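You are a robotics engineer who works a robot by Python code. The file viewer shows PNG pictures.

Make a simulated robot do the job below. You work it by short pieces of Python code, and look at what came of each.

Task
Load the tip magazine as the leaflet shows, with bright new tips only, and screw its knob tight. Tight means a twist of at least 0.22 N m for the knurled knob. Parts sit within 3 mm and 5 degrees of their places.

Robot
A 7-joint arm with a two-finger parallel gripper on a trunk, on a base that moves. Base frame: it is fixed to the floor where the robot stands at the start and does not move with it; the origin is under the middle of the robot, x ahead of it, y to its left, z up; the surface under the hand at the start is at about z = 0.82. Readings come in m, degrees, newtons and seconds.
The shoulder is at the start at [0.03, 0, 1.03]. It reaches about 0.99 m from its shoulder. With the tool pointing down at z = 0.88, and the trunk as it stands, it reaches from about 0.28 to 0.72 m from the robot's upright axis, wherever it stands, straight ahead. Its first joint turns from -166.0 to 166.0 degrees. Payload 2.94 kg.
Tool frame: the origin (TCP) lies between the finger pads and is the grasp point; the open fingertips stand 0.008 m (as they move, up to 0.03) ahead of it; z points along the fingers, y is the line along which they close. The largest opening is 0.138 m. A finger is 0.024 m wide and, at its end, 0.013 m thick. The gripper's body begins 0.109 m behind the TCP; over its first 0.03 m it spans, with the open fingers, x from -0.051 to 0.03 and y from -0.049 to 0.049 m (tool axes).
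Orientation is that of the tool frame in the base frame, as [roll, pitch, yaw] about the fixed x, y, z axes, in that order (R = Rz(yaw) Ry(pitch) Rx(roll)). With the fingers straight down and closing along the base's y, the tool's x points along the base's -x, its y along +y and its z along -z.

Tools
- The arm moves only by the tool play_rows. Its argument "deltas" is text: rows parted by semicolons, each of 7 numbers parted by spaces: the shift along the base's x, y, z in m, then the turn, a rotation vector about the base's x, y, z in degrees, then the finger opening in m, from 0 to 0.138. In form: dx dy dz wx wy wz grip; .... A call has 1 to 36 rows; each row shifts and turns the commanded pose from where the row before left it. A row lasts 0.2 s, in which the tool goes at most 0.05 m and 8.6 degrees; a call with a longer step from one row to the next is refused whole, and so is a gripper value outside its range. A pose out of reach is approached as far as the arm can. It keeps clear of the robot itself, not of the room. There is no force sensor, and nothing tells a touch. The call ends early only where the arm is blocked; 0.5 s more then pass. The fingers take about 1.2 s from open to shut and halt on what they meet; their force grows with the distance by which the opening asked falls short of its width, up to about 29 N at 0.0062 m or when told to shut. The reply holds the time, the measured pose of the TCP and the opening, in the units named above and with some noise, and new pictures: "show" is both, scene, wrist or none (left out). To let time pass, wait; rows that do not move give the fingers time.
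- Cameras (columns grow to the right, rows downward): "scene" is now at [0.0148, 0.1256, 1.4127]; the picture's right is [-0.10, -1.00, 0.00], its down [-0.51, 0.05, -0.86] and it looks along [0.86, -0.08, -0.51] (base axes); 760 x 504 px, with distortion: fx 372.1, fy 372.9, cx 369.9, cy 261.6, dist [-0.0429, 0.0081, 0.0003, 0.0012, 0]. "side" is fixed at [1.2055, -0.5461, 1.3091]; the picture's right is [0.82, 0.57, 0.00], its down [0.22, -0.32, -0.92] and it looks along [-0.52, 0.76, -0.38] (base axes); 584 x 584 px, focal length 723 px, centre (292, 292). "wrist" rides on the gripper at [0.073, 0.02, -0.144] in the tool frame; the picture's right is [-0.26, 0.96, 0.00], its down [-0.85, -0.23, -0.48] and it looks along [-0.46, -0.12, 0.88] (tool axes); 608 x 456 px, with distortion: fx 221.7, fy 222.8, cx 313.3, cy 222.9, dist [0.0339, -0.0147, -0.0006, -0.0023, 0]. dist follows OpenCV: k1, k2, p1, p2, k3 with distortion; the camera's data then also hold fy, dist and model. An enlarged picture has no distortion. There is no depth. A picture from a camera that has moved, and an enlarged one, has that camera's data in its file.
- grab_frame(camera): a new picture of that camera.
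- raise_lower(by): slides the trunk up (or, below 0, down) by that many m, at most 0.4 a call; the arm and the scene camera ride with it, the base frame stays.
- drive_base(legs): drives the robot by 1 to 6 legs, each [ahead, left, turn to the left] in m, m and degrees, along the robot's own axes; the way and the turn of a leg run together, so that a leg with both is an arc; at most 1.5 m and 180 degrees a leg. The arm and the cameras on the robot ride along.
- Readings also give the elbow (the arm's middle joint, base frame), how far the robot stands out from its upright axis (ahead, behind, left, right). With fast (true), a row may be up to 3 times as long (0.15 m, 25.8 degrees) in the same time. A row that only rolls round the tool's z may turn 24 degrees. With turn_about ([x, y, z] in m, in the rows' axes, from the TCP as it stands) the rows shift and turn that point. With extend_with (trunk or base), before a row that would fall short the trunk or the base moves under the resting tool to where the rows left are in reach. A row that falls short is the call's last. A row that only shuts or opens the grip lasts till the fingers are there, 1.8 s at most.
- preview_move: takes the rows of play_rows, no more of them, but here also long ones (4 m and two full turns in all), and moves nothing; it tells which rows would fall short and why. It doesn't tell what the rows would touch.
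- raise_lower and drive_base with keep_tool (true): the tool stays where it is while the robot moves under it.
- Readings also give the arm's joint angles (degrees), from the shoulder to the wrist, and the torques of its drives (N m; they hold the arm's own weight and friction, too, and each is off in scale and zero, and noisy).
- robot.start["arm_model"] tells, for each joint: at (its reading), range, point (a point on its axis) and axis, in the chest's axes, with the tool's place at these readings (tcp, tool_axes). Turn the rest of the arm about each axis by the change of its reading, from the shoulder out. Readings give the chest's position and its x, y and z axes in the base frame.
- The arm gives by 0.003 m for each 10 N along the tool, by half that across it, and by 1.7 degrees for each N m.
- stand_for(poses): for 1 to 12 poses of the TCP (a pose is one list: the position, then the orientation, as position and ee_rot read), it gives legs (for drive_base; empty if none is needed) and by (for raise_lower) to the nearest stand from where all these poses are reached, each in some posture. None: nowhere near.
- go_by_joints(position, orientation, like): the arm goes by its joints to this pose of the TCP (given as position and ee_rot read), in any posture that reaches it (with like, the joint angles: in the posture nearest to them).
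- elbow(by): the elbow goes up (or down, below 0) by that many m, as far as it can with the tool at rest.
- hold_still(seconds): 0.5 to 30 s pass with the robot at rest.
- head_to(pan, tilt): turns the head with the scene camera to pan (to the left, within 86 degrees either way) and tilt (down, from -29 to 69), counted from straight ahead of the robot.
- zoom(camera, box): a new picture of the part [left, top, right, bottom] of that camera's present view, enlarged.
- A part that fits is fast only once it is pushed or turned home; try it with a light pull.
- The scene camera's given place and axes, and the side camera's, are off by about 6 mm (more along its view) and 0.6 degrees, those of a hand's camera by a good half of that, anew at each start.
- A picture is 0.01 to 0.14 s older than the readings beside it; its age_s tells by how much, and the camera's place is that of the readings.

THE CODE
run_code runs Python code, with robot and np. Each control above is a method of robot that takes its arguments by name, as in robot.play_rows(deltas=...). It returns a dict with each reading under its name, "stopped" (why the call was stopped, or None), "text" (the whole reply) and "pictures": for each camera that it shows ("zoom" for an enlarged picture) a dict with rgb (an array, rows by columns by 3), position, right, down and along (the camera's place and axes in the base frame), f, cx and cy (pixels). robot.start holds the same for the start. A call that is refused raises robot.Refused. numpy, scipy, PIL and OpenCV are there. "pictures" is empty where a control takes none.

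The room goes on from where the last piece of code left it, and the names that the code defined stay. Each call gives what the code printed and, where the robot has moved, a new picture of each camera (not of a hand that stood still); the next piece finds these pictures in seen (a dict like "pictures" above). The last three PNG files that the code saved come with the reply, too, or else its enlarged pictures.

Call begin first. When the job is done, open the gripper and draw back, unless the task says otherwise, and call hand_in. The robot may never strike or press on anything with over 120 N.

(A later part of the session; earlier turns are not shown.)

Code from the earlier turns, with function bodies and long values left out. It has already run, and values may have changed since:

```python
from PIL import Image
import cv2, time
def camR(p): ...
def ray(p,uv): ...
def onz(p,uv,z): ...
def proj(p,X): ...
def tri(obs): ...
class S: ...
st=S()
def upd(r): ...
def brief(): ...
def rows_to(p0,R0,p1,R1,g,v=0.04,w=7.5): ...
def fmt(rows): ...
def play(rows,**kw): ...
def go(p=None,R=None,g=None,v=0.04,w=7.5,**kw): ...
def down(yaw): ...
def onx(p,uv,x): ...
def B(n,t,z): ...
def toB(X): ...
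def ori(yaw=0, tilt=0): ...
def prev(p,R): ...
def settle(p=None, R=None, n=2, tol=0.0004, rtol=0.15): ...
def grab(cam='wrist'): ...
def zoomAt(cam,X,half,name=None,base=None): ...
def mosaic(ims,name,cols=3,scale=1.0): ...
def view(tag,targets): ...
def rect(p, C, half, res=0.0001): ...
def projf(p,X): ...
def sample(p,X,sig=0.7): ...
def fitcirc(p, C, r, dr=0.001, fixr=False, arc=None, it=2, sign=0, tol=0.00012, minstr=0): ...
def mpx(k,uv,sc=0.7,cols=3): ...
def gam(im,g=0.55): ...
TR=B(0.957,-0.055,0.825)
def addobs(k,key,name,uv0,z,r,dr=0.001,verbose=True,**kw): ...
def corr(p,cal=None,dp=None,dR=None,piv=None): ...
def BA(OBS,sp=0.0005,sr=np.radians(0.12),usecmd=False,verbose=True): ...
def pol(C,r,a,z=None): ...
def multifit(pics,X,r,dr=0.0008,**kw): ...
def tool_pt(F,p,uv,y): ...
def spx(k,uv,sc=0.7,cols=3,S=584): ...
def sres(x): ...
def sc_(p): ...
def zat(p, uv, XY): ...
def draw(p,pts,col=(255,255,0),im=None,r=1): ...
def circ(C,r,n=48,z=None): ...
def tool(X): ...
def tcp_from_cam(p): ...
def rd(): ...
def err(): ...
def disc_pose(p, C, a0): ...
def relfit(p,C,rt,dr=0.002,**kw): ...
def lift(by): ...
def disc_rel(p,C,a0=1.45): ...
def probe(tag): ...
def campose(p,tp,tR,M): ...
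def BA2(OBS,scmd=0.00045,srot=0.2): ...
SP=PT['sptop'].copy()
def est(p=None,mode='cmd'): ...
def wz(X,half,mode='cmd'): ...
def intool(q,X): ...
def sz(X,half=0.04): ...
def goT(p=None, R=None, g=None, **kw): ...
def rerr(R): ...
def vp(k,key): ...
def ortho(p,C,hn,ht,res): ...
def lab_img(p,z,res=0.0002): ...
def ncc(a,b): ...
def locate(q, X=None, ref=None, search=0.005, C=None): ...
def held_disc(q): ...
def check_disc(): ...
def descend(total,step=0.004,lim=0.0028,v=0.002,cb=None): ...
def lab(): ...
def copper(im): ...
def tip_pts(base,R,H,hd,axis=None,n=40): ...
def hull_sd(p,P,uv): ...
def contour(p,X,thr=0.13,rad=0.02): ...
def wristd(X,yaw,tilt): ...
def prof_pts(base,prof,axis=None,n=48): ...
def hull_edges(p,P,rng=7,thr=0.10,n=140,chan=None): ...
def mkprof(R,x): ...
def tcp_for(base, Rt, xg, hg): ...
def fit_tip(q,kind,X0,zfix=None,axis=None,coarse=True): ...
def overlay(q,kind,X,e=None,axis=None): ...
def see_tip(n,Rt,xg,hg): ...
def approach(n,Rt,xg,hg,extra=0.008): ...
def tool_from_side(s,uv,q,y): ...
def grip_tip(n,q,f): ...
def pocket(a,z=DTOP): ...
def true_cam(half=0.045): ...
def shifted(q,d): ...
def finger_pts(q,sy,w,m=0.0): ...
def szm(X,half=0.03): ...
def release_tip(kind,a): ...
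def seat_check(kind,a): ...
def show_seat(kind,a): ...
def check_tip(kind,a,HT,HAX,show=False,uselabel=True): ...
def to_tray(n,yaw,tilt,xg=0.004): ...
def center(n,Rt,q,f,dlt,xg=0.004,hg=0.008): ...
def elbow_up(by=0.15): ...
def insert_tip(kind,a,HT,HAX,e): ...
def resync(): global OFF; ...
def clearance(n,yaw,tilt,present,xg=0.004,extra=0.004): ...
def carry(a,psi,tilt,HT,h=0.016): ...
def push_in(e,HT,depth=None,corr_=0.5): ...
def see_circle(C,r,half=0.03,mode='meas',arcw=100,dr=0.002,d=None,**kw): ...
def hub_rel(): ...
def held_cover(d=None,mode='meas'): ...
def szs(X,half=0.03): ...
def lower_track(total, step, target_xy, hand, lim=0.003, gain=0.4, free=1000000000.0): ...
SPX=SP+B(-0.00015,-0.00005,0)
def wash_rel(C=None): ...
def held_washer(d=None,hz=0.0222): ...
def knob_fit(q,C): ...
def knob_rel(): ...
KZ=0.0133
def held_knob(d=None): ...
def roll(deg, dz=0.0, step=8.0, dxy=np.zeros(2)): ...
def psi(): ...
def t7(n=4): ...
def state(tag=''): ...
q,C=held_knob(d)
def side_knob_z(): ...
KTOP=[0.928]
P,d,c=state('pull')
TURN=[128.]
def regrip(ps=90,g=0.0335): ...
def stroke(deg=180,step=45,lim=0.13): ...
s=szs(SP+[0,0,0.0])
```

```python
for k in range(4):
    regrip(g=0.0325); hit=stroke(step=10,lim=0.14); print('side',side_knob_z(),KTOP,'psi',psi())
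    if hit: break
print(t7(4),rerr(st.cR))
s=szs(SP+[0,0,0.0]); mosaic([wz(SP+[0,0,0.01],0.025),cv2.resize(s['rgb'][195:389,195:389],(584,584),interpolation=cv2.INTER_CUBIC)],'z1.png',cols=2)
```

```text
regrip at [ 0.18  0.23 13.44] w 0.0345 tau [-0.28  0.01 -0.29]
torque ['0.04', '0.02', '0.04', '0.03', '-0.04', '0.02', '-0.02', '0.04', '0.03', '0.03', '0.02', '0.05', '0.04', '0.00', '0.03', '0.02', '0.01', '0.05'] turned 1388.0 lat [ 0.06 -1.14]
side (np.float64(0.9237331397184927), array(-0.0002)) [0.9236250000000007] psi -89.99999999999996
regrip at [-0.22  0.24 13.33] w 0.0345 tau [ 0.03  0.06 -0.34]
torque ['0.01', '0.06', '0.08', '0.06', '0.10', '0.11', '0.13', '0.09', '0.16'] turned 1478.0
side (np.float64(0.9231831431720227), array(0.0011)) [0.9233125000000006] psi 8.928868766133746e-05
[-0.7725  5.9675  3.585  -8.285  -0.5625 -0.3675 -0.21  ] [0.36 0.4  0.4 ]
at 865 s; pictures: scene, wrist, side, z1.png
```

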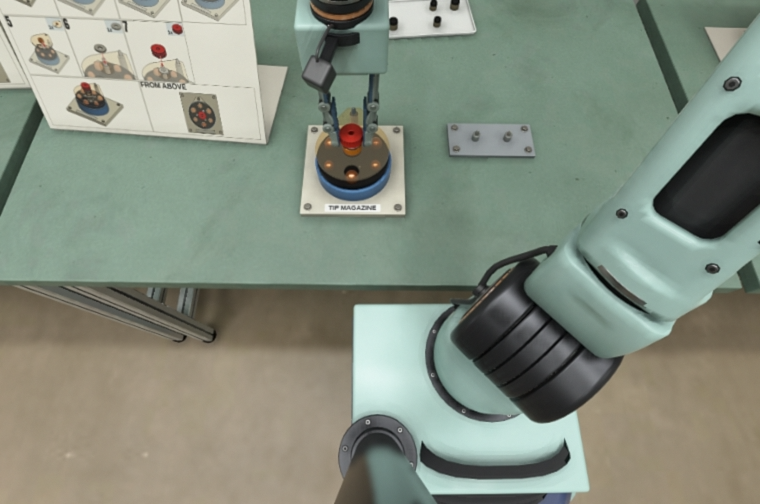

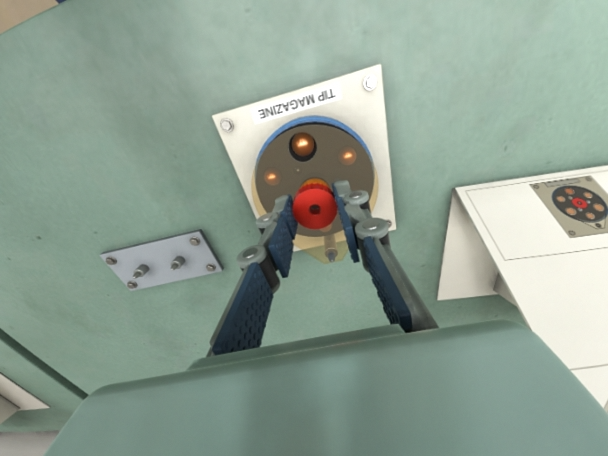

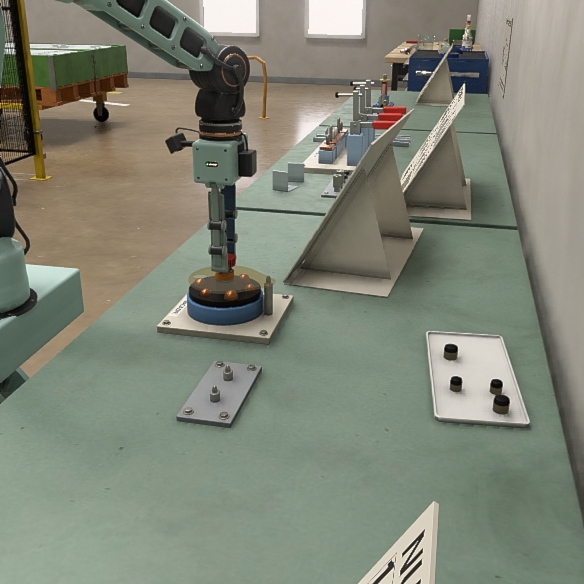

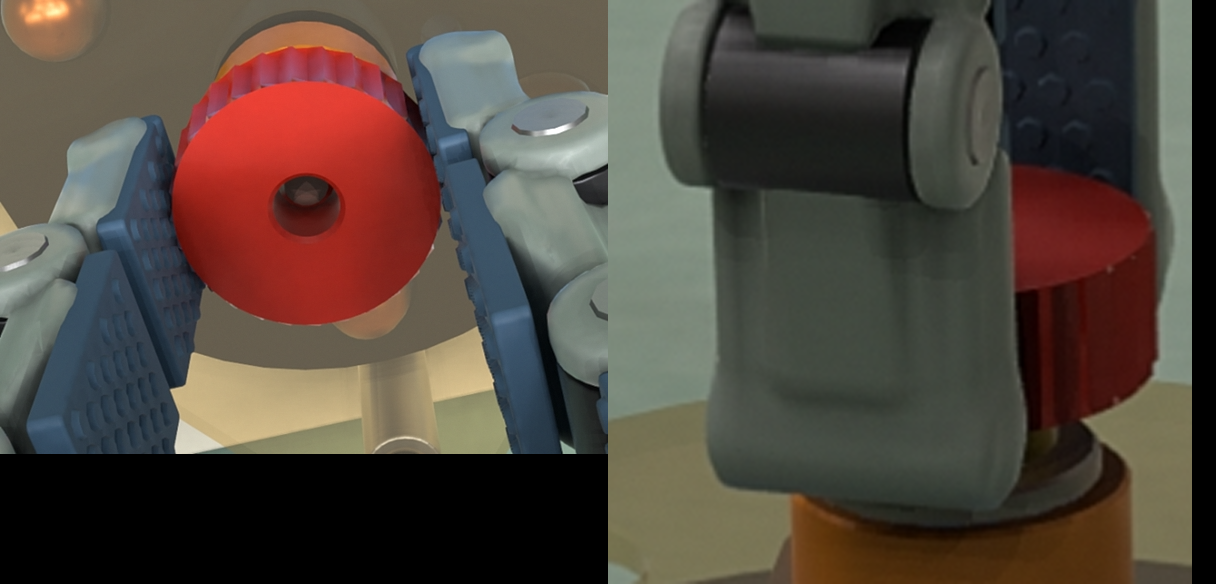

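```python
go(g=0.047); z0=t7(10)[6]; print('zero',z0)
regrip(ps=70,g=0.026)
tq=t7(5); print('gripped',tq[6]-z0)
tot=0
while psi()>-88:
    roll(-3,dz=-0.00001); tot+=3; tq=t7(3); T=tq[6]-z0
    print(tot,'%.3f'%T,'w',st.w,'yaw lag',rerr(st.cR)[2],np.round(tq[4:6],2))
    if T>0.37: break
tq=t7(8); print('held',tq[6]-z0)
s=szs(SP+[0,0,0.0]); mosaic([wz(SP+[0,0,0.01],0.025),cv2.resize(s['rgb'][195:389,195:389],(584,584),interpolation=cv2.INTER_CUBIC)],'z1.png',cols=2)
```

```text
zero -0.31500000000000006
regrip at [ 0.12  0.04 14.14] w 0.035 tau [-0.08  0.06 -0.26]
gripped 0.03300000000000003
3 0.128 w 0.035 yaw lag 0.6 [0.08 0.03]
6 0.172 w 0.035 yaw lag 0.5 [ 0.07 -0.03]
9 0.178 w 0.035 yaw lag 0.5 [ 0.05 -0.04]
12 0.142 w 0.035 yaw lag 0.7 [0.07 0.09]
15 0.152 w 0.035 yaw lag 0.7 [ 0.06 -0.03]
18 0.212 w 0.035 yaw lag 0.6 [ 0.17 -0.15]
21 0.202 w 0.035 yaw lag 0.6 [ 0.19 -0.01]
24 0.205 w 0.035 yaw lag 0.7 [ 0.12 -0.01]
27 0.192 w 0.035 yaw lag 0.9 [ 0.06 -0.03]
30 0.208 w 0.035 yaw lag 0.6 [0.09 0.05]
33 0.192 w 0.035 yaw lag 0.9 [0.05 0.03]
36 0.212 w 0.035 yaw lag 0.8 [ 0.1  -0.03]
39 0.225 w 0.035 yaw lag 0.7 [0.07 0.01]
42 0.202 w 0.035 yaw lag 0.8 [0.12 0.03]
45 0.208 w 0.035 yaw lag 0.8 [ 0.08 -0.04]
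48 0.242 w 0.035 yaw lag 1.0 [ 0.1  -0.06]
51 0.228 w 0.035 yaw lag 1.0 [ 0.14 -0.04]
54 0.238 w 0.035 yaw lag 0.8 [-0.42 -0.34]
57 0.212 w 0.035 yaw lag 1.1 [ 0.07 -0.06]
60 0.235 w 0.035 yaw lag 0.6 [ 0.11 -0.05]
63 0.282 w 0.035 yaw lag 0.9 [ 0.17 -0.04]
66 0.242 w 0.035 yaw lag 1.0 [ 0.11 -0.06]
69 0.268 w 0.035 yaw lag 1.0 [ 0.12 -0.07]
72 0.265 w 0.035 yaw lag 1.0 [ 0.44 -0.59]
75 0.278 w 0.035 yaw lag 0.8 [ 0.26 -0.16]
78 0.322 w 0.035 yaw lag 0.7 [ 0.33 -0.63]
81 0.312 w 0.035 yaw lag 0.8 [ 0.22 -0.03]
84 0.272 w 0.035 yaw lag 0.7 [ 0.11 -0.24]
87 0.308 w 0.035 yaw lag 1.0 [ 0.11 -0.09]
90 0.682 w 0.035 yaw lag 1.5 [0.5  0.15]
held 0.6200000000000001
at 941 s; pictures: scene, wrist, side, z1.png
```

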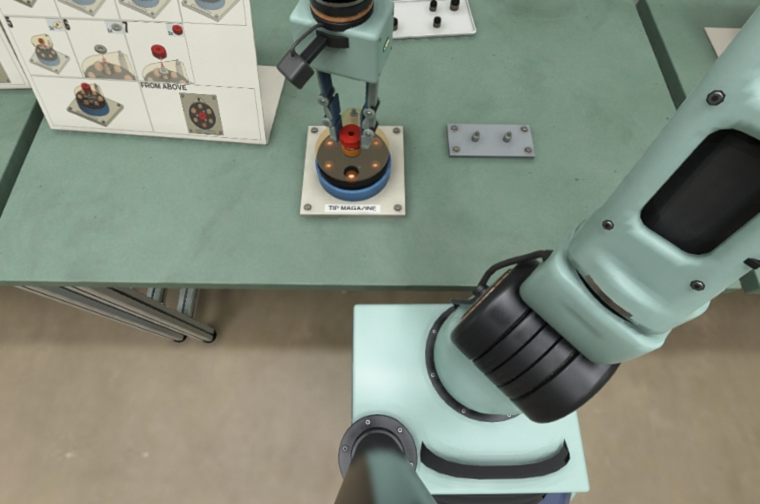

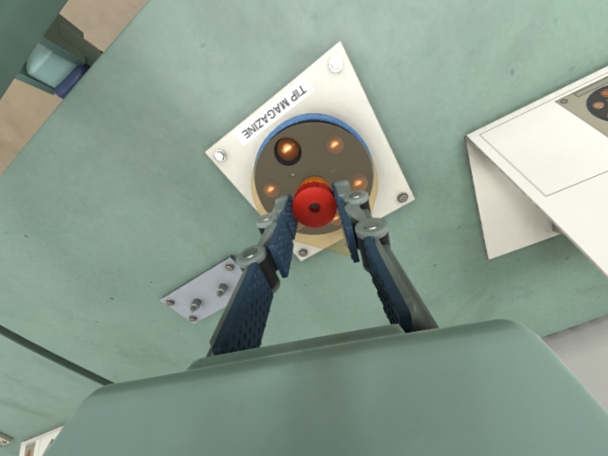

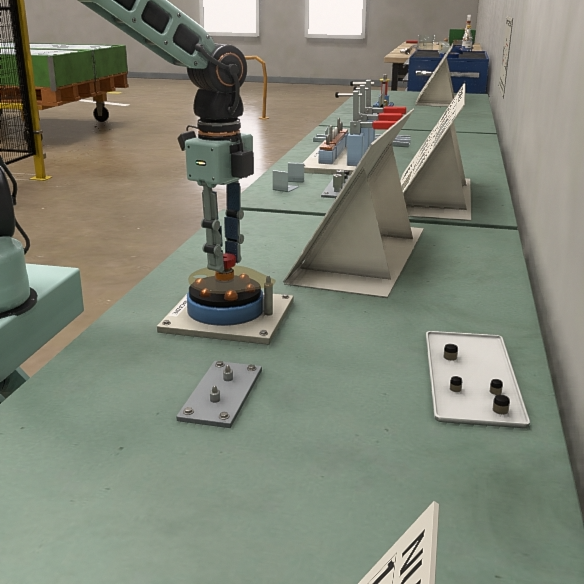

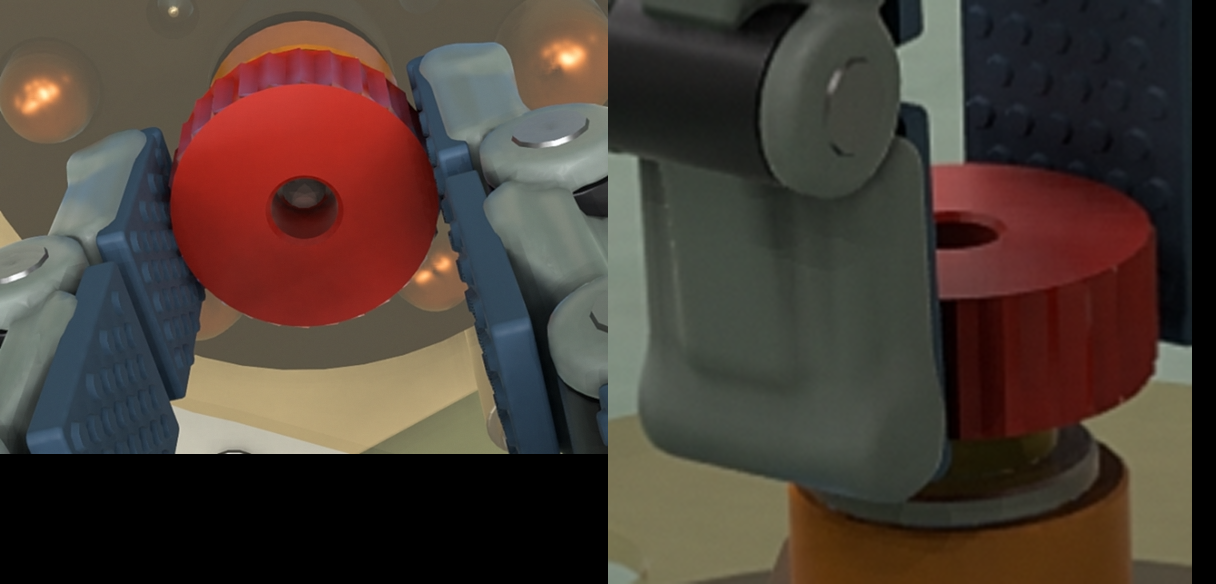

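```python
go(g=0.052); rd(); print('free torque',t7(4)[6]-z0)
go(st.cp+[0,0,0.05],v=0.012); go(st.cp+[0,0,0.01],ori(0,0),g=0.12); rd()
d,c,ql=true_cam(); h=shifted(wz(np.r_[SPX[:2],0.88],0.10),d)
Image.fromarray(gam(rect(h,np.r_[SPX[:2],0.882],0.095,0.0003),0.8)).save('z1.png')
s=szs(SP+B(0.008,0,-0.028),0.075); s2=szs(SP+[0,0,-0.012],0.02)
mosaic([s,cv2.resize(s2['rgb'][170:414,170:414],(584,584),interpolation=cv2.INTER_CUBIC)],'z2.png',cols=2)
print('knob top',side_knob_z())
t=sz(TR,0.09); mosaic([t],'z3.png',cols=1)
```

```text
free torque 0.0050000000000000044
knob top (np.float64(0.9228085420655625), array(-0.0002))
at 948 s; pictures: scene, wrist, side, z1.png, z2.png, z3.png
```

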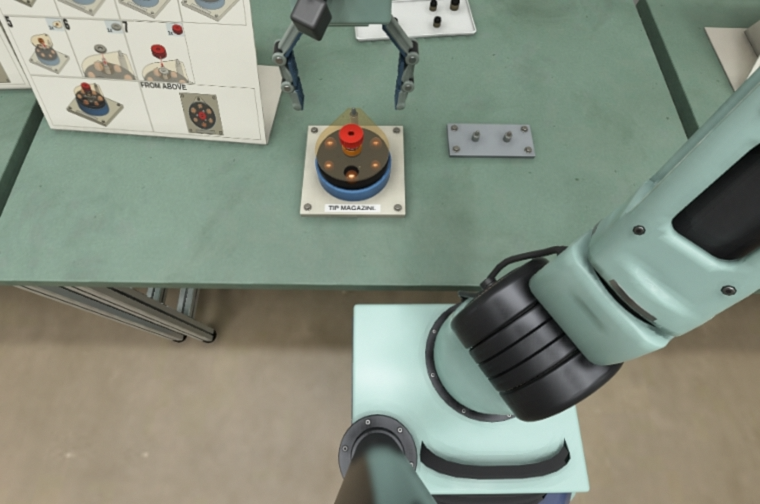

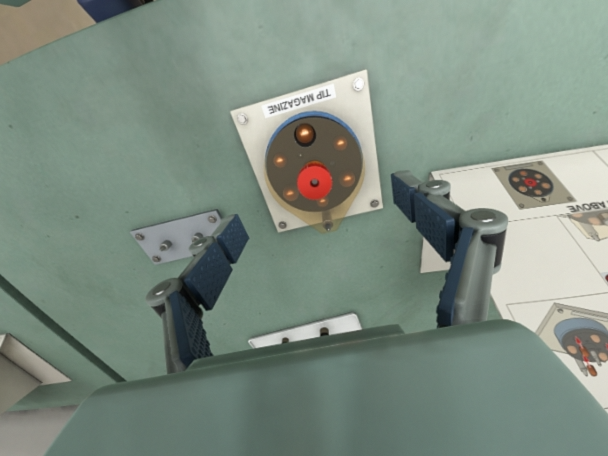

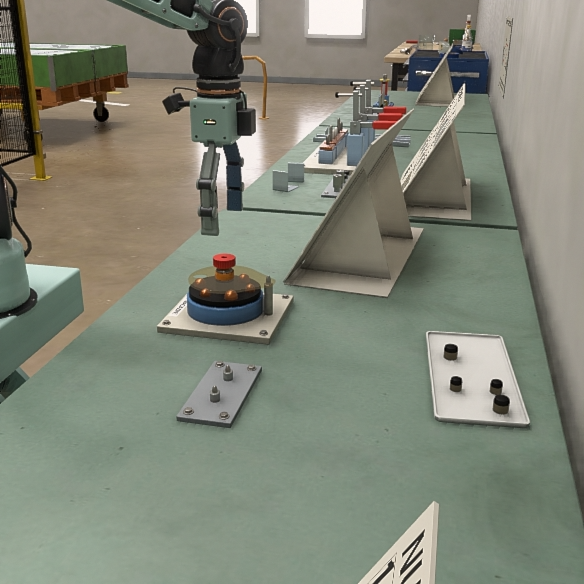

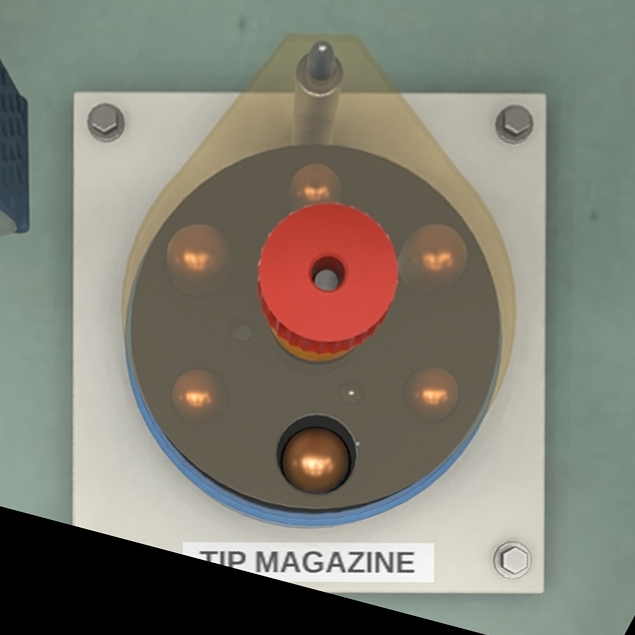

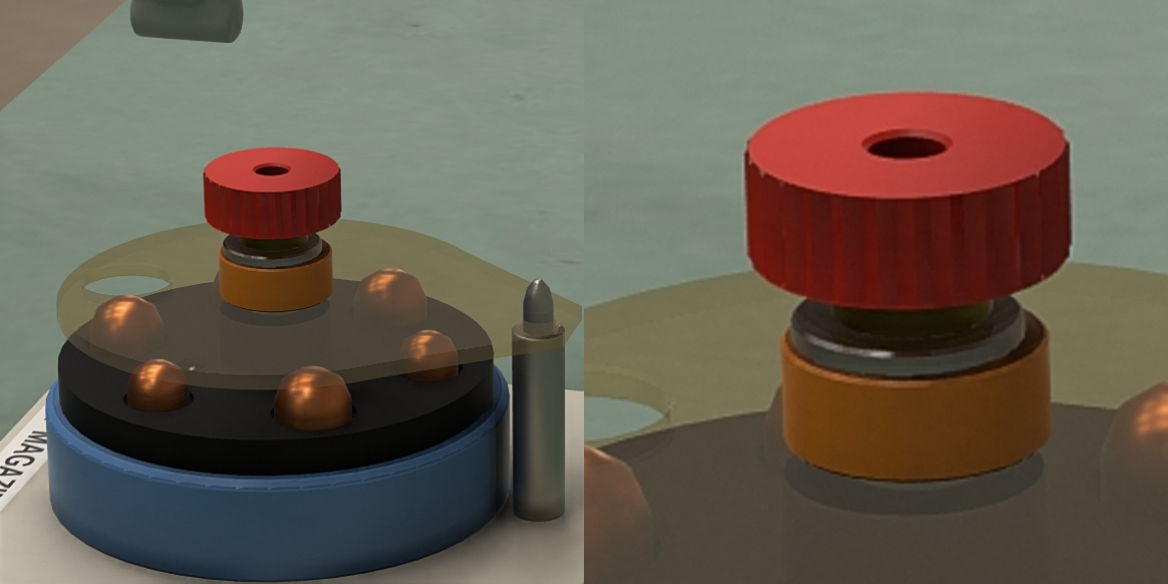

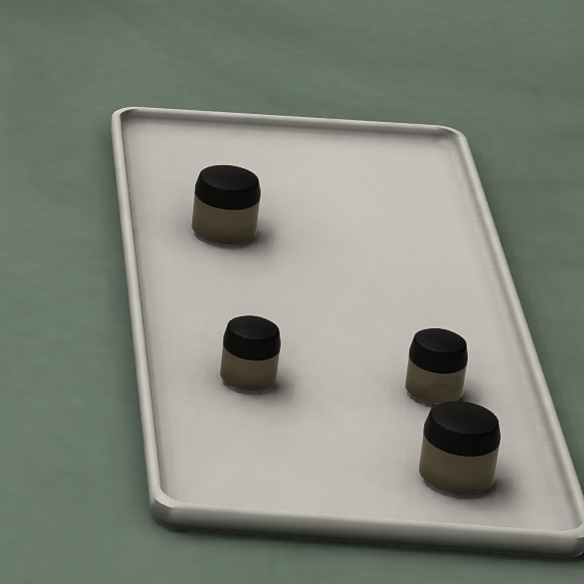

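```python
go(st.cp+[0,0,0.07],g=0.138,v=0.025); goT(B(0.60,-0.14,1.10),ori(0,0),v=0.03); upd(robot.hold_still(seconds=2)); brief(); print('knob top',side_knob_z())
Image.fromarray(szs(SP+B(0.008,0,-0.028),0.075)['rgb']).save('z1.png')
```

```text
t 952.7 pos [0.6056, 0.0991, 1.1054] rot [179.5, 0.2, -157.0] w 0.138 q [-94.1, -40.9, -61.4, 105.4, -35.0, 95.5, 35.7] stopped None
knob top (np.float64(0.9228018819570409), array(-0.0002))
at 953 s; pictures: scene, wrist, side, z1.png
```

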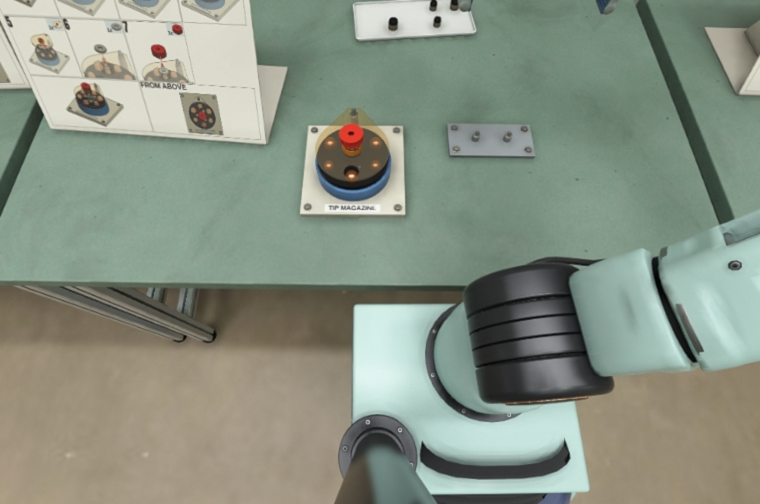

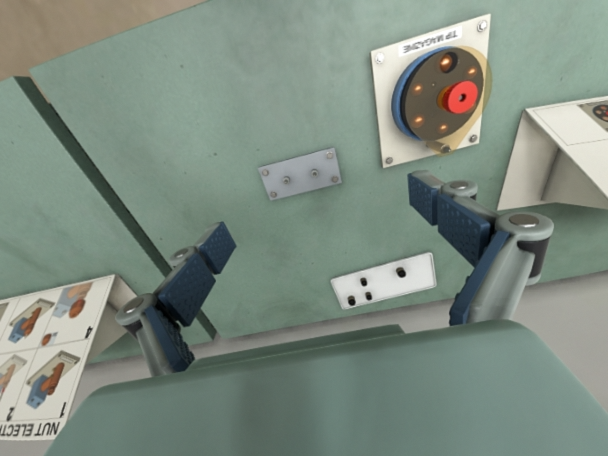

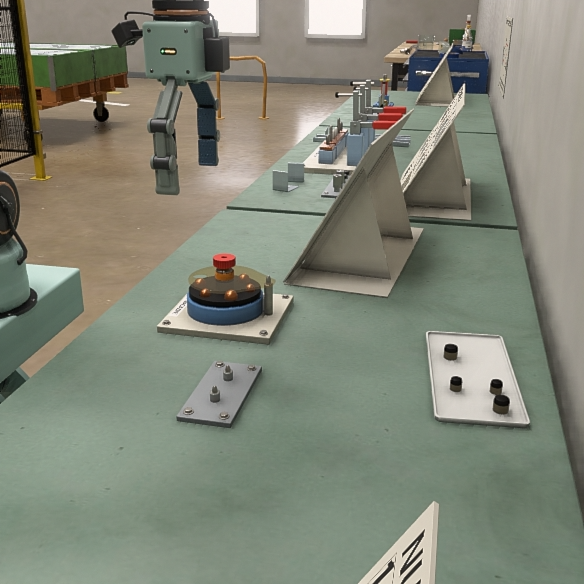

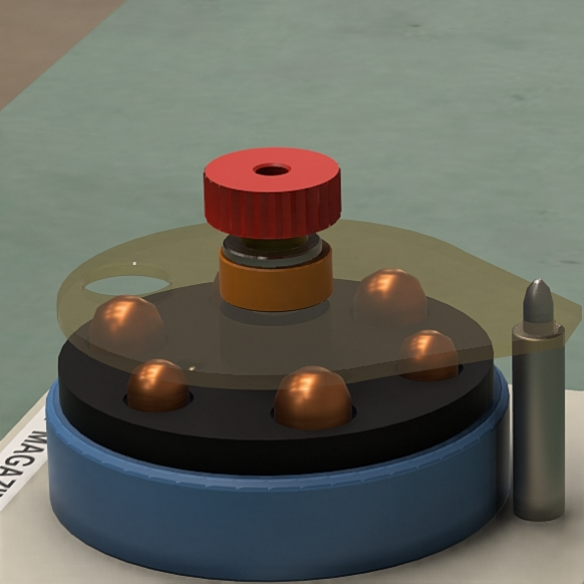

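Request:
hand_in()

```text
Handed in.
```

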